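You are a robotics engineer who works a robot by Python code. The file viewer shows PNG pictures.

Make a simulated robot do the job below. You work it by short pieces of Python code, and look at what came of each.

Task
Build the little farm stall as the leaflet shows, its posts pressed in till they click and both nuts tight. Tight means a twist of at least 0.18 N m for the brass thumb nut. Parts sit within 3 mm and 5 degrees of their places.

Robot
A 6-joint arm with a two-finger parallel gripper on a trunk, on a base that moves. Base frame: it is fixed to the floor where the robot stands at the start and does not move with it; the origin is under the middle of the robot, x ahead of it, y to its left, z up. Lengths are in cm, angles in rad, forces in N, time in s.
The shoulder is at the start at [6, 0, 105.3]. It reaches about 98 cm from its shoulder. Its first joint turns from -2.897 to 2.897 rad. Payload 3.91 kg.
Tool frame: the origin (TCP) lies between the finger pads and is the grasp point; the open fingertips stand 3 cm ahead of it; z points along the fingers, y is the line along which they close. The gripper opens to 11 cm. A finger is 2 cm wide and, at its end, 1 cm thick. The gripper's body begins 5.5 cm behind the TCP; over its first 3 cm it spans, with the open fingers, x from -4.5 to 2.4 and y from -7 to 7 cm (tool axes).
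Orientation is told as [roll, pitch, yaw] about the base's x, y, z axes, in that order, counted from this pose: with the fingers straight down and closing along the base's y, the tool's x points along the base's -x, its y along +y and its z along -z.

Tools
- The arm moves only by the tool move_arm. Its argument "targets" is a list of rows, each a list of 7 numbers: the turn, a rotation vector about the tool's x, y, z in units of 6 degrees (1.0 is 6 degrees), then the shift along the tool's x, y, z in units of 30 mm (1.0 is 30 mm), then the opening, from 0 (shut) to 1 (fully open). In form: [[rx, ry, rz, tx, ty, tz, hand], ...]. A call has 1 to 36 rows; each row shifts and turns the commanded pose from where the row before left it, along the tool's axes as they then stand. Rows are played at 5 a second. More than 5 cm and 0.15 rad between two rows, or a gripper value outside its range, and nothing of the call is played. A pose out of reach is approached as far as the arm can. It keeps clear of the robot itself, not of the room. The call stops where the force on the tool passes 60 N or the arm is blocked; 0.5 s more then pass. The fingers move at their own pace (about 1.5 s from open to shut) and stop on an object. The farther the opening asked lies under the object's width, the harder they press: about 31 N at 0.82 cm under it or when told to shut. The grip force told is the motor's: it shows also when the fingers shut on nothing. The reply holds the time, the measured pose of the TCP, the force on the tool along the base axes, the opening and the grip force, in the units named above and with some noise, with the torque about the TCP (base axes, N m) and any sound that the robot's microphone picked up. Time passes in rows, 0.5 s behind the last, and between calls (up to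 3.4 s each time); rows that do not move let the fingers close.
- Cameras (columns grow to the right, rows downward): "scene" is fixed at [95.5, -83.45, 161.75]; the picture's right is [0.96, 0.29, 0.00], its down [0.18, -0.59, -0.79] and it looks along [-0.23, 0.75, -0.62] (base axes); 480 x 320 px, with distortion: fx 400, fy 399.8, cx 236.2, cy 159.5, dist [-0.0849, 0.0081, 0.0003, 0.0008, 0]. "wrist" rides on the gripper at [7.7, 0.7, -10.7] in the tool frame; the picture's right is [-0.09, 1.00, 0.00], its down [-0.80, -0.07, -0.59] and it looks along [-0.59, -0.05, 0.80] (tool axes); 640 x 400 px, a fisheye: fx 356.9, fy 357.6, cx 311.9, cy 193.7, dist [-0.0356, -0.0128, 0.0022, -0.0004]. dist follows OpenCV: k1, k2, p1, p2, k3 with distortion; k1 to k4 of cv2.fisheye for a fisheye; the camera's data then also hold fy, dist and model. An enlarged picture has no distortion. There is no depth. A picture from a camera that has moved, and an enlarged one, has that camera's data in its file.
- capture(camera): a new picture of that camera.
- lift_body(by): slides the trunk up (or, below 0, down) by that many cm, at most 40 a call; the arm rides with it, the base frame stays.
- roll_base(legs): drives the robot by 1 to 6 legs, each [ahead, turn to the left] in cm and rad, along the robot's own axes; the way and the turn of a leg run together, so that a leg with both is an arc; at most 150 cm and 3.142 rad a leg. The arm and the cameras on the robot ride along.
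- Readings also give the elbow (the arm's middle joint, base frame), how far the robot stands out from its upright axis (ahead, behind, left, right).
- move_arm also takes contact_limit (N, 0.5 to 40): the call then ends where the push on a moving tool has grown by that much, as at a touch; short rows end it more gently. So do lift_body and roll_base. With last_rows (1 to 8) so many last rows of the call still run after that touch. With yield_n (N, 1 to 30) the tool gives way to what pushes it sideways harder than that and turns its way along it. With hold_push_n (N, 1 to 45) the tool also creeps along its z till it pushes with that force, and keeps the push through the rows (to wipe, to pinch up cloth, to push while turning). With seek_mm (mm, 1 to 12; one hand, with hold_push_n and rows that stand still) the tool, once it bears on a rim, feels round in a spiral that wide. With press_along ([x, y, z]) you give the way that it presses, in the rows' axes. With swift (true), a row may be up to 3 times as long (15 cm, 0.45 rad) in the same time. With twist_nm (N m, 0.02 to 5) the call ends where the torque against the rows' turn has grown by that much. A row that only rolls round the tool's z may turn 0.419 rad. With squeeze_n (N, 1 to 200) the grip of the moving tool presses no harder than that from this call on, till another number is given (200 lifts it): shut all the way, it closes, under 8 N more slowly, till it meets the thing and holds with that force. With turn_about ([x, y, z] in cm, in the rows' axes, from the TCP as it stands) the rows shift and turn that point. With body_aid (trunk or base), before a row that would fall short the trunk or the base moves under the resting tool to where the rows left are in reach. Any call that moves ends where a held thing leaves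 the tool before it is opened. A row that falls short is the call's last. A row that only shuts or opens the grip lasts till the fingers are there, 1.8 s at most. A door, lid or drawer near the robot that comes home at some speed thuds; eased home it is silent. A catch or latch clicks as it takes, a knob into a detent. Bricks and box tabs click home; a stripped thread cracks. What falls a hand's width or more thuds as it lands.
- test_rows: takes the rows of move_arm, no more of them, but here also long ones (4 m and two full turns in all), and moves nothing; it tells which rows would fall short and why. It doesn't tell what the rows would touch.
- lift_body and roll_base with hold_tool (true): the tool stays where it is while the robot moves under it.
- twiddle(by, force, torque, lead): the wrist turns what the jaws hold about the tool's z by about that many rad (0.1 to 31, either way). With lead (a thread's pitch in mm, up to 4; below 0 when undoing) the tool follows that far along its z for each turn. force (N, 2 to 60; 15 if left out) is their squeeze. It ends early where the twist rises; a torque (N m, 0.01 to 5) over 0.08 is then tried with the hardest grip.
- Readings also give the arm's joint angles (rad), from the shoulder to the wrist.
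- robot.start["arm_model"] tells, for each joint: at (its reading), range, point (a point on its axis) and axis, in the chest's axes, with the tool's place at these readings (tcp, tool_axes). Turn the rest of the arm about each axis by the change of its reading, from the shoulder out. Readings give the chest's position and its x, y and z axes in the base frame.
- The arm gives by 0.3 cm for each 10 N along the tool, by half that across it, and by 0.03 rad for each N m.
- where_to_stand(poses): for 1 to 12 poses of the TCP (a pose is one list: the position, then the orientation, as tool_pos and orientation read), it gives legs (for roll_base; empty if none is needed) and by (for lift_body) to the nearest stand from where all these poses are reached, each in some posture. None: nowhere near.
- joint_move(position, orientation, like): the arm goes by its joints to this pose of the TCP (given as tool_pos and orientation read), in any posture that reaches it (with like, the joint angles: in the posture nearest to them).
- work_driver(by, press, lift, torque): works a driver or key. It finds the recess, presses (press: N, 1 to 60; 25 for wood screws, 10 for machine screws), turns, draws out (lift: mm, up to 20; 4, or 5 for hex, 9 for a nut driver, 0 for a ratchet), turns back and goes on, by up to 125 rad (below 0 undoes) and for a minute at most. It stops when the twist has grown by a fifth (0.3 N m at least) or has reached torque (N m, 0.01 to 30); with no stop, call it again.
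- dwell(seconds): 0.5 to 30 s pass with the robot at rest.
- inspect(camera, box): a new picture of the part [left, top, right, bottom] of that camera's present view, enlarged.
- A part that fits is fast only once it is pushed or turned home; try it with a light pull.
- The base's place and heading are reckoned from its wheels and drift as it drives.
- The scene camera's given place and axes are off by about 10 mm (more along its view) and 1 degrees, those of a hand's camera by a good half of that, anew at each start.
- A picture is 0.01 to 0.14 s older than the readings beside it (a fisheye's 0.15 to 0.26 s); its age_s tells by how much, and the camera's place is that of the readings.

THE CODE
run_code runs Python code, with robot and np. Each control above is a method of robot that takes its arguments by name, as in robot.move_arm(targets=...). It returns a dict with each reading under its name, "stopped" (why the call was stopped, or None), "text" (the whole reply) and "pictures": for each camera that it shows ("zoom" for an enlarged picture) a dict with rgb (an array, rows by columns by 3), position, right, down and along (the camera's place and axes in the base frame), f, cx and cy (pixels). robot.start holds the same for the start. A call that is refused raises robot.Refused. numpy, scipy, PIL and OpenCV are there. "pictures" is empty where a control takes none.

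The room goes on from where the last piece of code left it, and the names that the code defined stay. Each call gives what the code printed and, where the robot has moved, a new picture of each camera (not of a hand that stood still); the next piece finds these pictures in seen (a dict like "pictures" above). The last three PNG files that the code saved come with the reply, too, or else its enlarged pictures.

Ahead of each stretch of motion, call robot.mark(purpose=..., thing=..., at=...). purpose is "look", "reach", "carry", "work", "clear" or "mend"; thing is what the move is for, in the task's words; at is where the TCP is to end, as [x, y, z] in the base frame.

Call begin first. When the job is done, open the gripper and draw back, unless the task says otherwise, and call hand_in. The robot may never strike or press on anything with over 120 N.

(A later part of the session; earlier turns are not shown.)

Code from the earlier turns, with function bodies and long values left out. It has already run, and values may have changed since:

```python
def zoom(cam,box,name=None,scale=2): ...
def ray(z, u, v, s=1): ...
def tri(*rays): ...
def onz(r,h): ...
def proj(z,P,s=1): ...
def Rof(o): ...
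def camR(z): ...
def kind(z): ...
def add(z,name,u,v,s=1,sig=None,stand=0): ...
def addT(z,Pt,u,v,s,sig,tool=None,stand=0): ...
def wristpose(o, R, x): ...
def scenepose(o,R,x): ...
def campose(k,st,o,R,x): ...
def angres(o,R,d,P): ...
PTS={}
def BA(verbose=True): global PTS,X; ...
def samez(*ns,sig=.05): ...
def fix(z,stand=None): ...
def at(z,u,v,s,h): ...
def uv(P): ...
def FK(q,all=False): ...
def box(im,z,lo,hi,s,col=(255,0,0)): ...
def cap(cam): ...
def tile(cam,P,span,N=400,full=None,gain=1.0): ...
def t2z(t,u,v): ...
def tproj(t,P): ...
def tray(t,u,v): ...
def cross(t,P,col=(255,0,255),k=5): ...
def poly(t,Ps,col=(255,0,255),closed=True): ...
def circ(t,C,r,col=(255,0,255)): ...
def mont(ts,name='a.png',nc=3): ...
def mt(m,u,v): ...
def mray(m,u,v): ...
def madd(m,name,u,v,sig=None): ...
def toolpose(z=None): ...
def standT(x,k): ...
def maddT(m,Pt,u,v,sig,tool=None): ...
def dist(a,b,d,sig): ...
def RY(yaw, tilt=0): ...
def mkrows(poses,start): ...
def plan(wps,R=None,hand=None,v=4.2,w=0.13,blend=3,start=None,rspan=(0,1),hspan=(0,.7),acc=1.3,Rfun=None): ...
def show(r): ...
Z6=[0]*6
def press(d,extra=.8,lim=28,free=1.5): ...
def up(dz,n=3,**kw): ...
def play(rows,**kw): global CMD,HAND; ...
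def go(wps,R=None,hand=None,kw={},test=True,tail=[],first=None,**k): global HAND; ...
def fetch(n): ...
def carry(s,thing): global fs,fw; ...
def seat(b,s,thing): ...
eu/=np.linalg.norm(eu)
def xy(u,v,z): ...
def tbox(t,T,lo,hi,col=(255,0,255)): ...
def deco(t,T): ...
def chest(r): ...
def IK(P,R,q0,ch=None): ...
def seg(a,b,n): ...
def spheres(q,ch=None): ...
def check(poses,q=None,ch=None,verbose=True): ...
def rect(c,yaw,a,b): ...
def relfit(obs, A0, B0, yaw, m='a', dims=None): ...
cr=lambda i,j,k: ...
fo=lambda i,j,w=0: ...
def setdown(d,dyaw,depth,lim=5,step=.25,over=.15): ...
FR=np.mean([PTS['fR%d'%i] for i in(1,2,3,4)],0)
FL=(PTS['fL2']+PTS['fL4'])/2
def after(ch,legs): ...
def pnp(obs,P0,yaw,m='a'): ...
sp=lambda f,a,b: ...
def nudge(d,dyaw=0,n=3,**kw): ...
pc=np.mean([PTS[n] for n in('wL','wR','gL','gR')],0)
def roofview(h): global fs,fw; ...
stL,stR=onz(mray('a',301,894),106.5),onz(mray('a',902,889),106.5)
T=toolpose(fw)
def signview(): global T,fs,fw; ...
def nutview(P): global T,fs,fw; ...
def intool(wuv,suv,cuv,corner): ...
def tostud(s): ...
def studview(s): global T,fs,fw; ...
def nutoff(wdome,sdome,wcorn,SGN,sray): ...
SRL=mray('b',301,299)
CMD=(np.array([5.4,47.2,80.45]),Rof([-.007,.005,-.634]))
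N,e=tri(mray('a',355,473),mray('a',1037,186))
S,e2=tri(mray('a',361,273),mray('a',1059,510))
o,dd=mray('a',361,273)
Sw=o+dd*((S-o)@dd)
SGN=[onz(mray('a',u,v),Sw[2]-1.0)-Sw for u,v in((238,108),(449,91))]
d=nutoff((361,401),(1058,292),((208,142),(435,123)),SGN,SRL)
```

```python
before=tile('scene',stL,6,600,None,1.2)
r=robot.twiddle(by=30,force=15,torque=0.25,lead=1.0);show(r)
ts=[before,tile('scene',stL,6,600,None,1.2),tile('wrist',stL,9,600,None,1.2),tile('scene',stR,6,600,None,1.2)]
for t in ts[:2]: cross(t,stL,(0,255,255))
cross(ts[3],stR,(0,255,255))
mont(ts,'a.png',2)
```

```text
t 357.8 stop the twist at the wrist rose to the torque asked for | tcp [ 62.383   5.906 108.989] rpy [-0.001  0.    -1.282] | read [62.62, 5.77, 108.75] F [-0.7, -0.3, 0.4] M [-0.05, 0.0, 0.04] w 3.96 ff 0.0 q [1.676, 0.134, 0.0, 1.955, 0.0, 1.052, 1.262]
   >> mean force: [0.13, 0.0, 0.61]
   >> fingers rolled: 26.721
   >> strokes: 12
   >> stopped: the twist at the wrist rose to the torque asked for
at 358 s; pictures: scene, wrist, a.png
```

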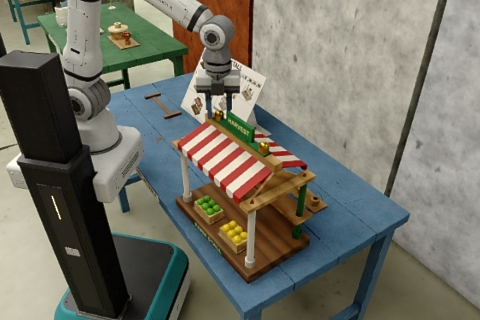

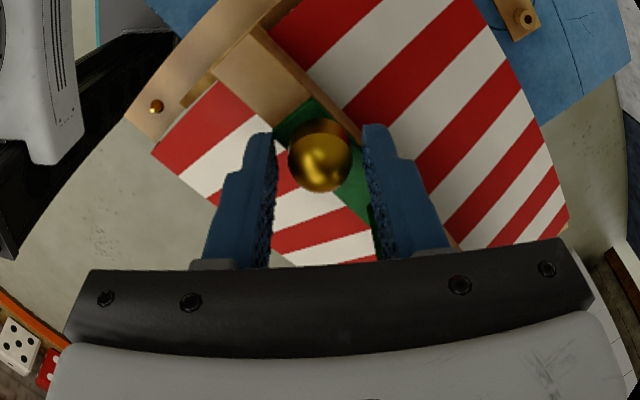

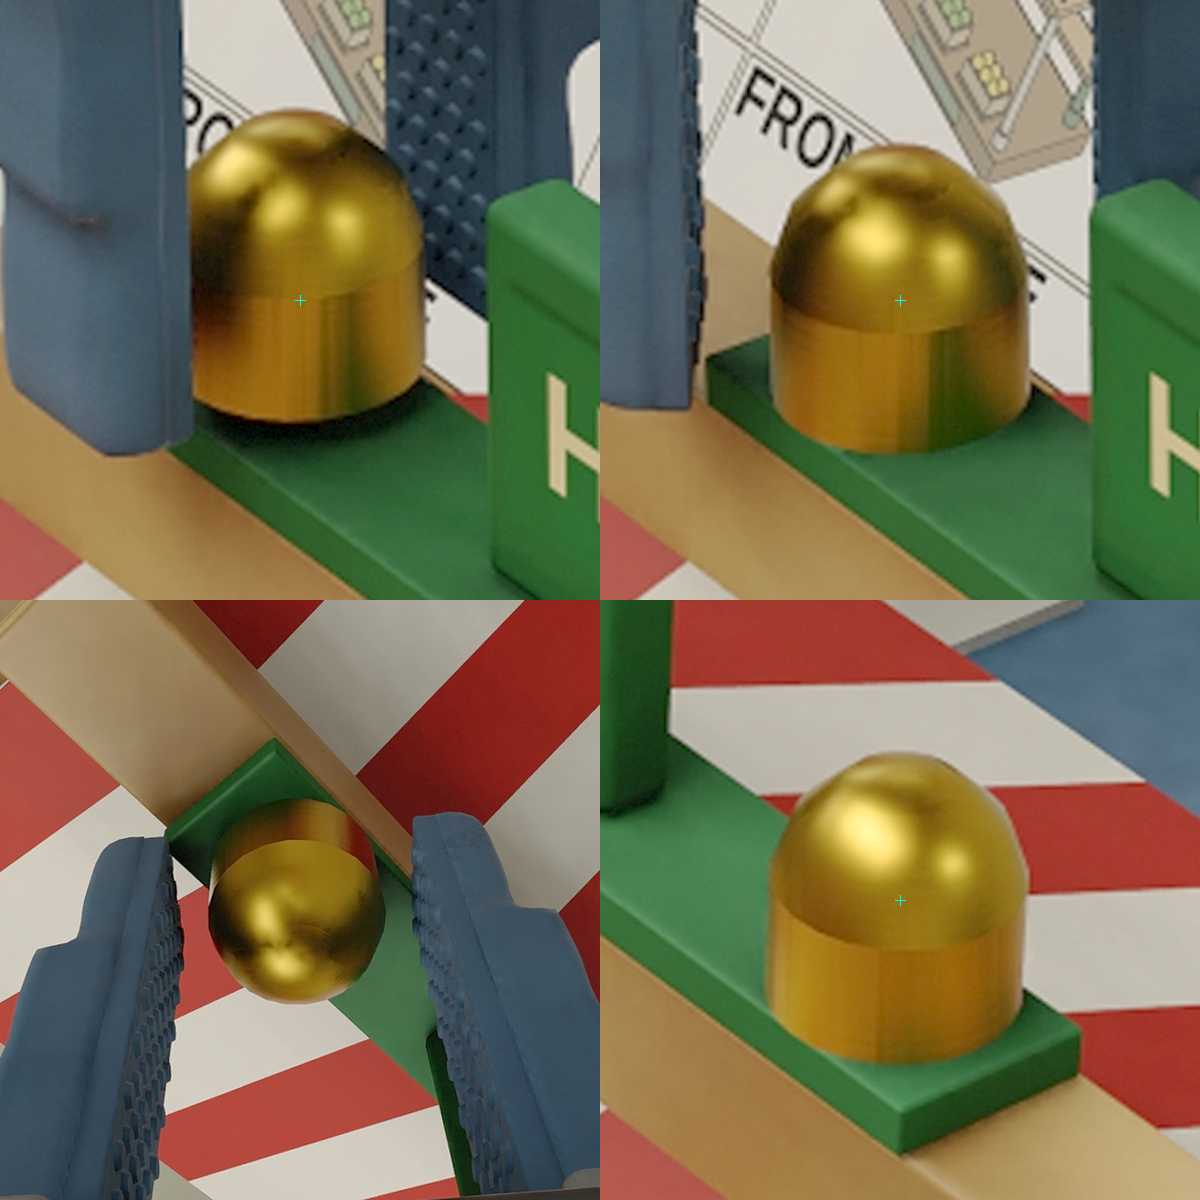

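```python
CMD=toolpose();HAND=.36;p=CMD[0]
end=np.array([55,-8,122.])
robot.mark(purpose='clear',thing='farm stall',at=list(end))
r=go([np.r_[p[:2],119],end],None,1.0,blend=[4],hspan=(.3,.9),acc=1.0,v=3.6)
fs=cap('scene')
ts=[]
for n in('wL','wR','gR'):
    t=tile('scene',PTS[n],8,400,fs);circ(t,PTS[n],1.4);ts.append(t)
for n in('wL','wR','gR'):
    P=np.r_[PTS[n][:2],97.9];t=tile('scene',P-[0,0,1],8,400,fs);cross(t,np.r_[PTS[n][:2],98.8]);ts.append(t)
for P in(FL+[0,0,1],FR+[0,0,1],np.r_[PTS['gR'][:2],84]):
    ts.append(tile('scene',P,13,400,fs))
mont(ts,'a.png')
mont([tile('scene',np.r_[pc[:2],91],55,900,fs)],'b.png')
mont([tile('wrist',np.r_[pc[:2],95],50,900)],'c.png')
```

```text
t 360.3 stop None | tcp [ 55.122  -8.059 122.015] rpy [ 0.004  0.004 -1.282] | read [55.23, -8.19, 121.86] F [-0.3, 0.6, -0.7] M [-0.01, 0.0, 0.01] w 10.95 ff 0.0 q [2.051, -0.054, 0.0, 1.806, 0.005, 1.389, 0.885]
   >> joints allow a turn about the tool's z of: [2.094, -3.84]
   cmd [ 55.  -8. 122.] [-0.001  0.    -1.282]
at 360 s; pictures: scene, wrist, a.png, b.png, c.png
```

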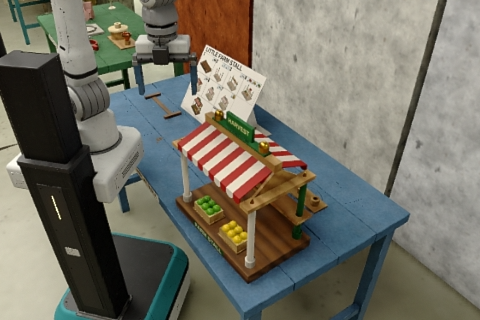

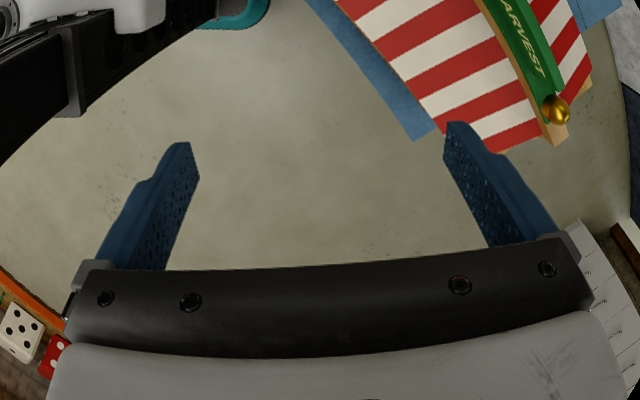

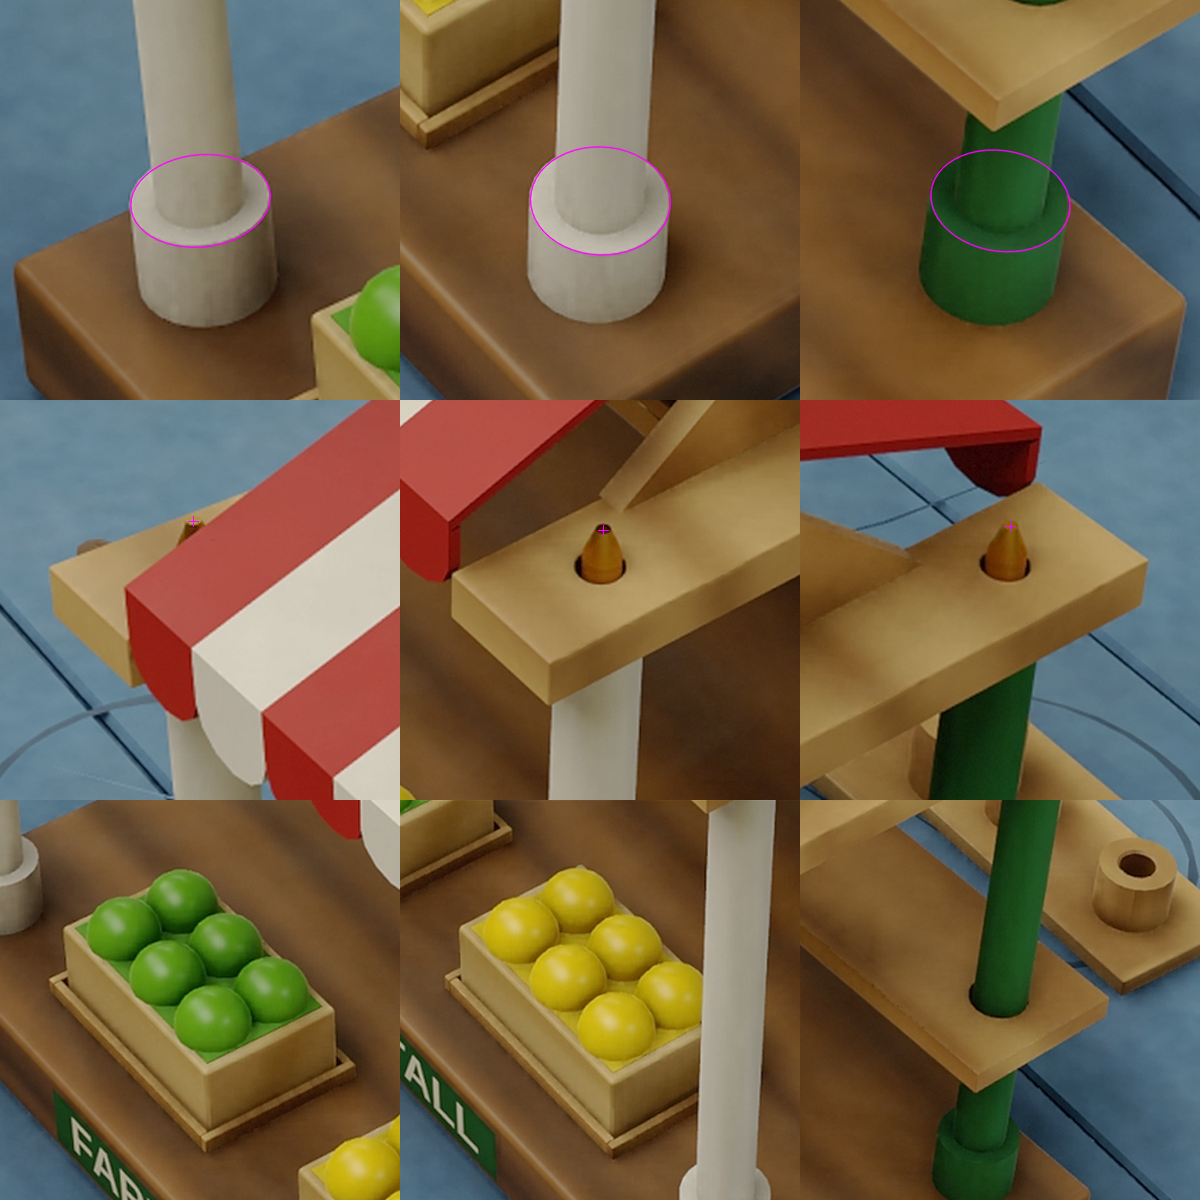

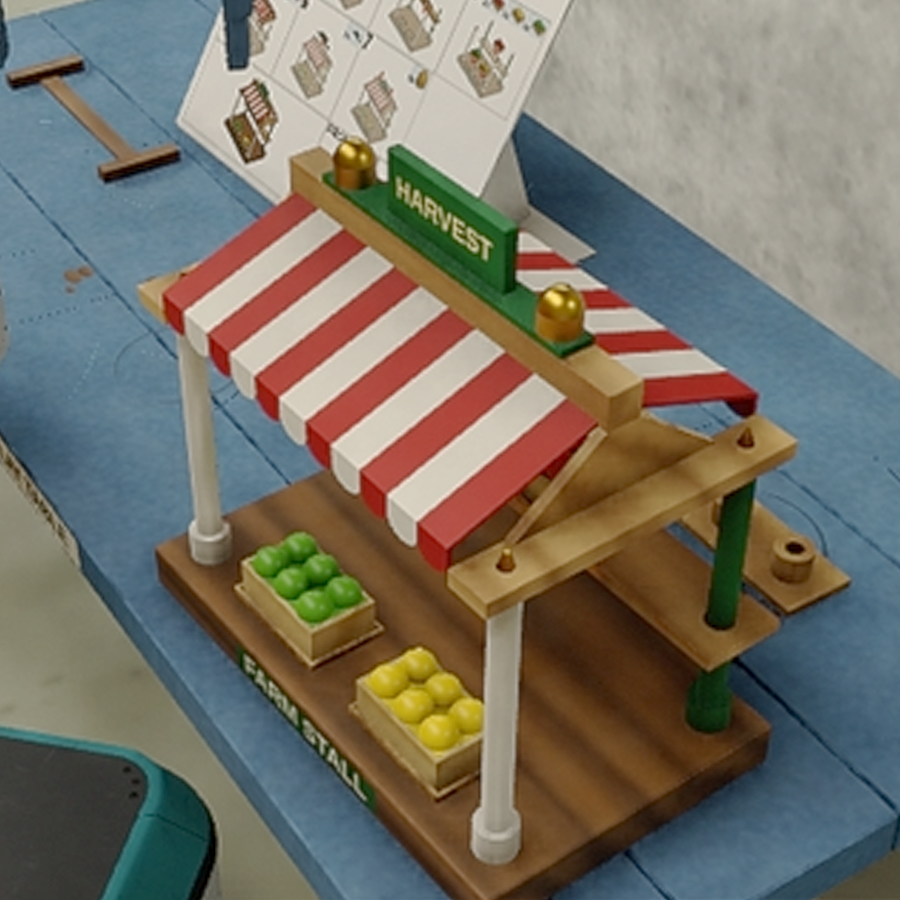

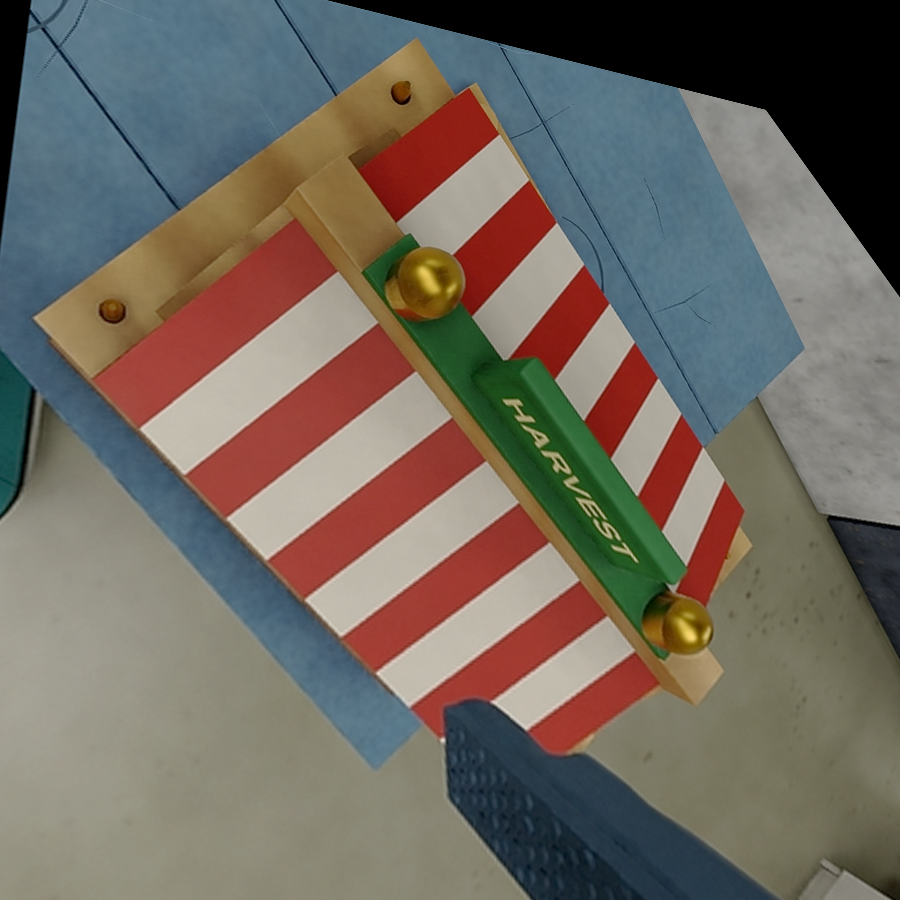

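Request:
hand_in()

```text
Handed in.
```

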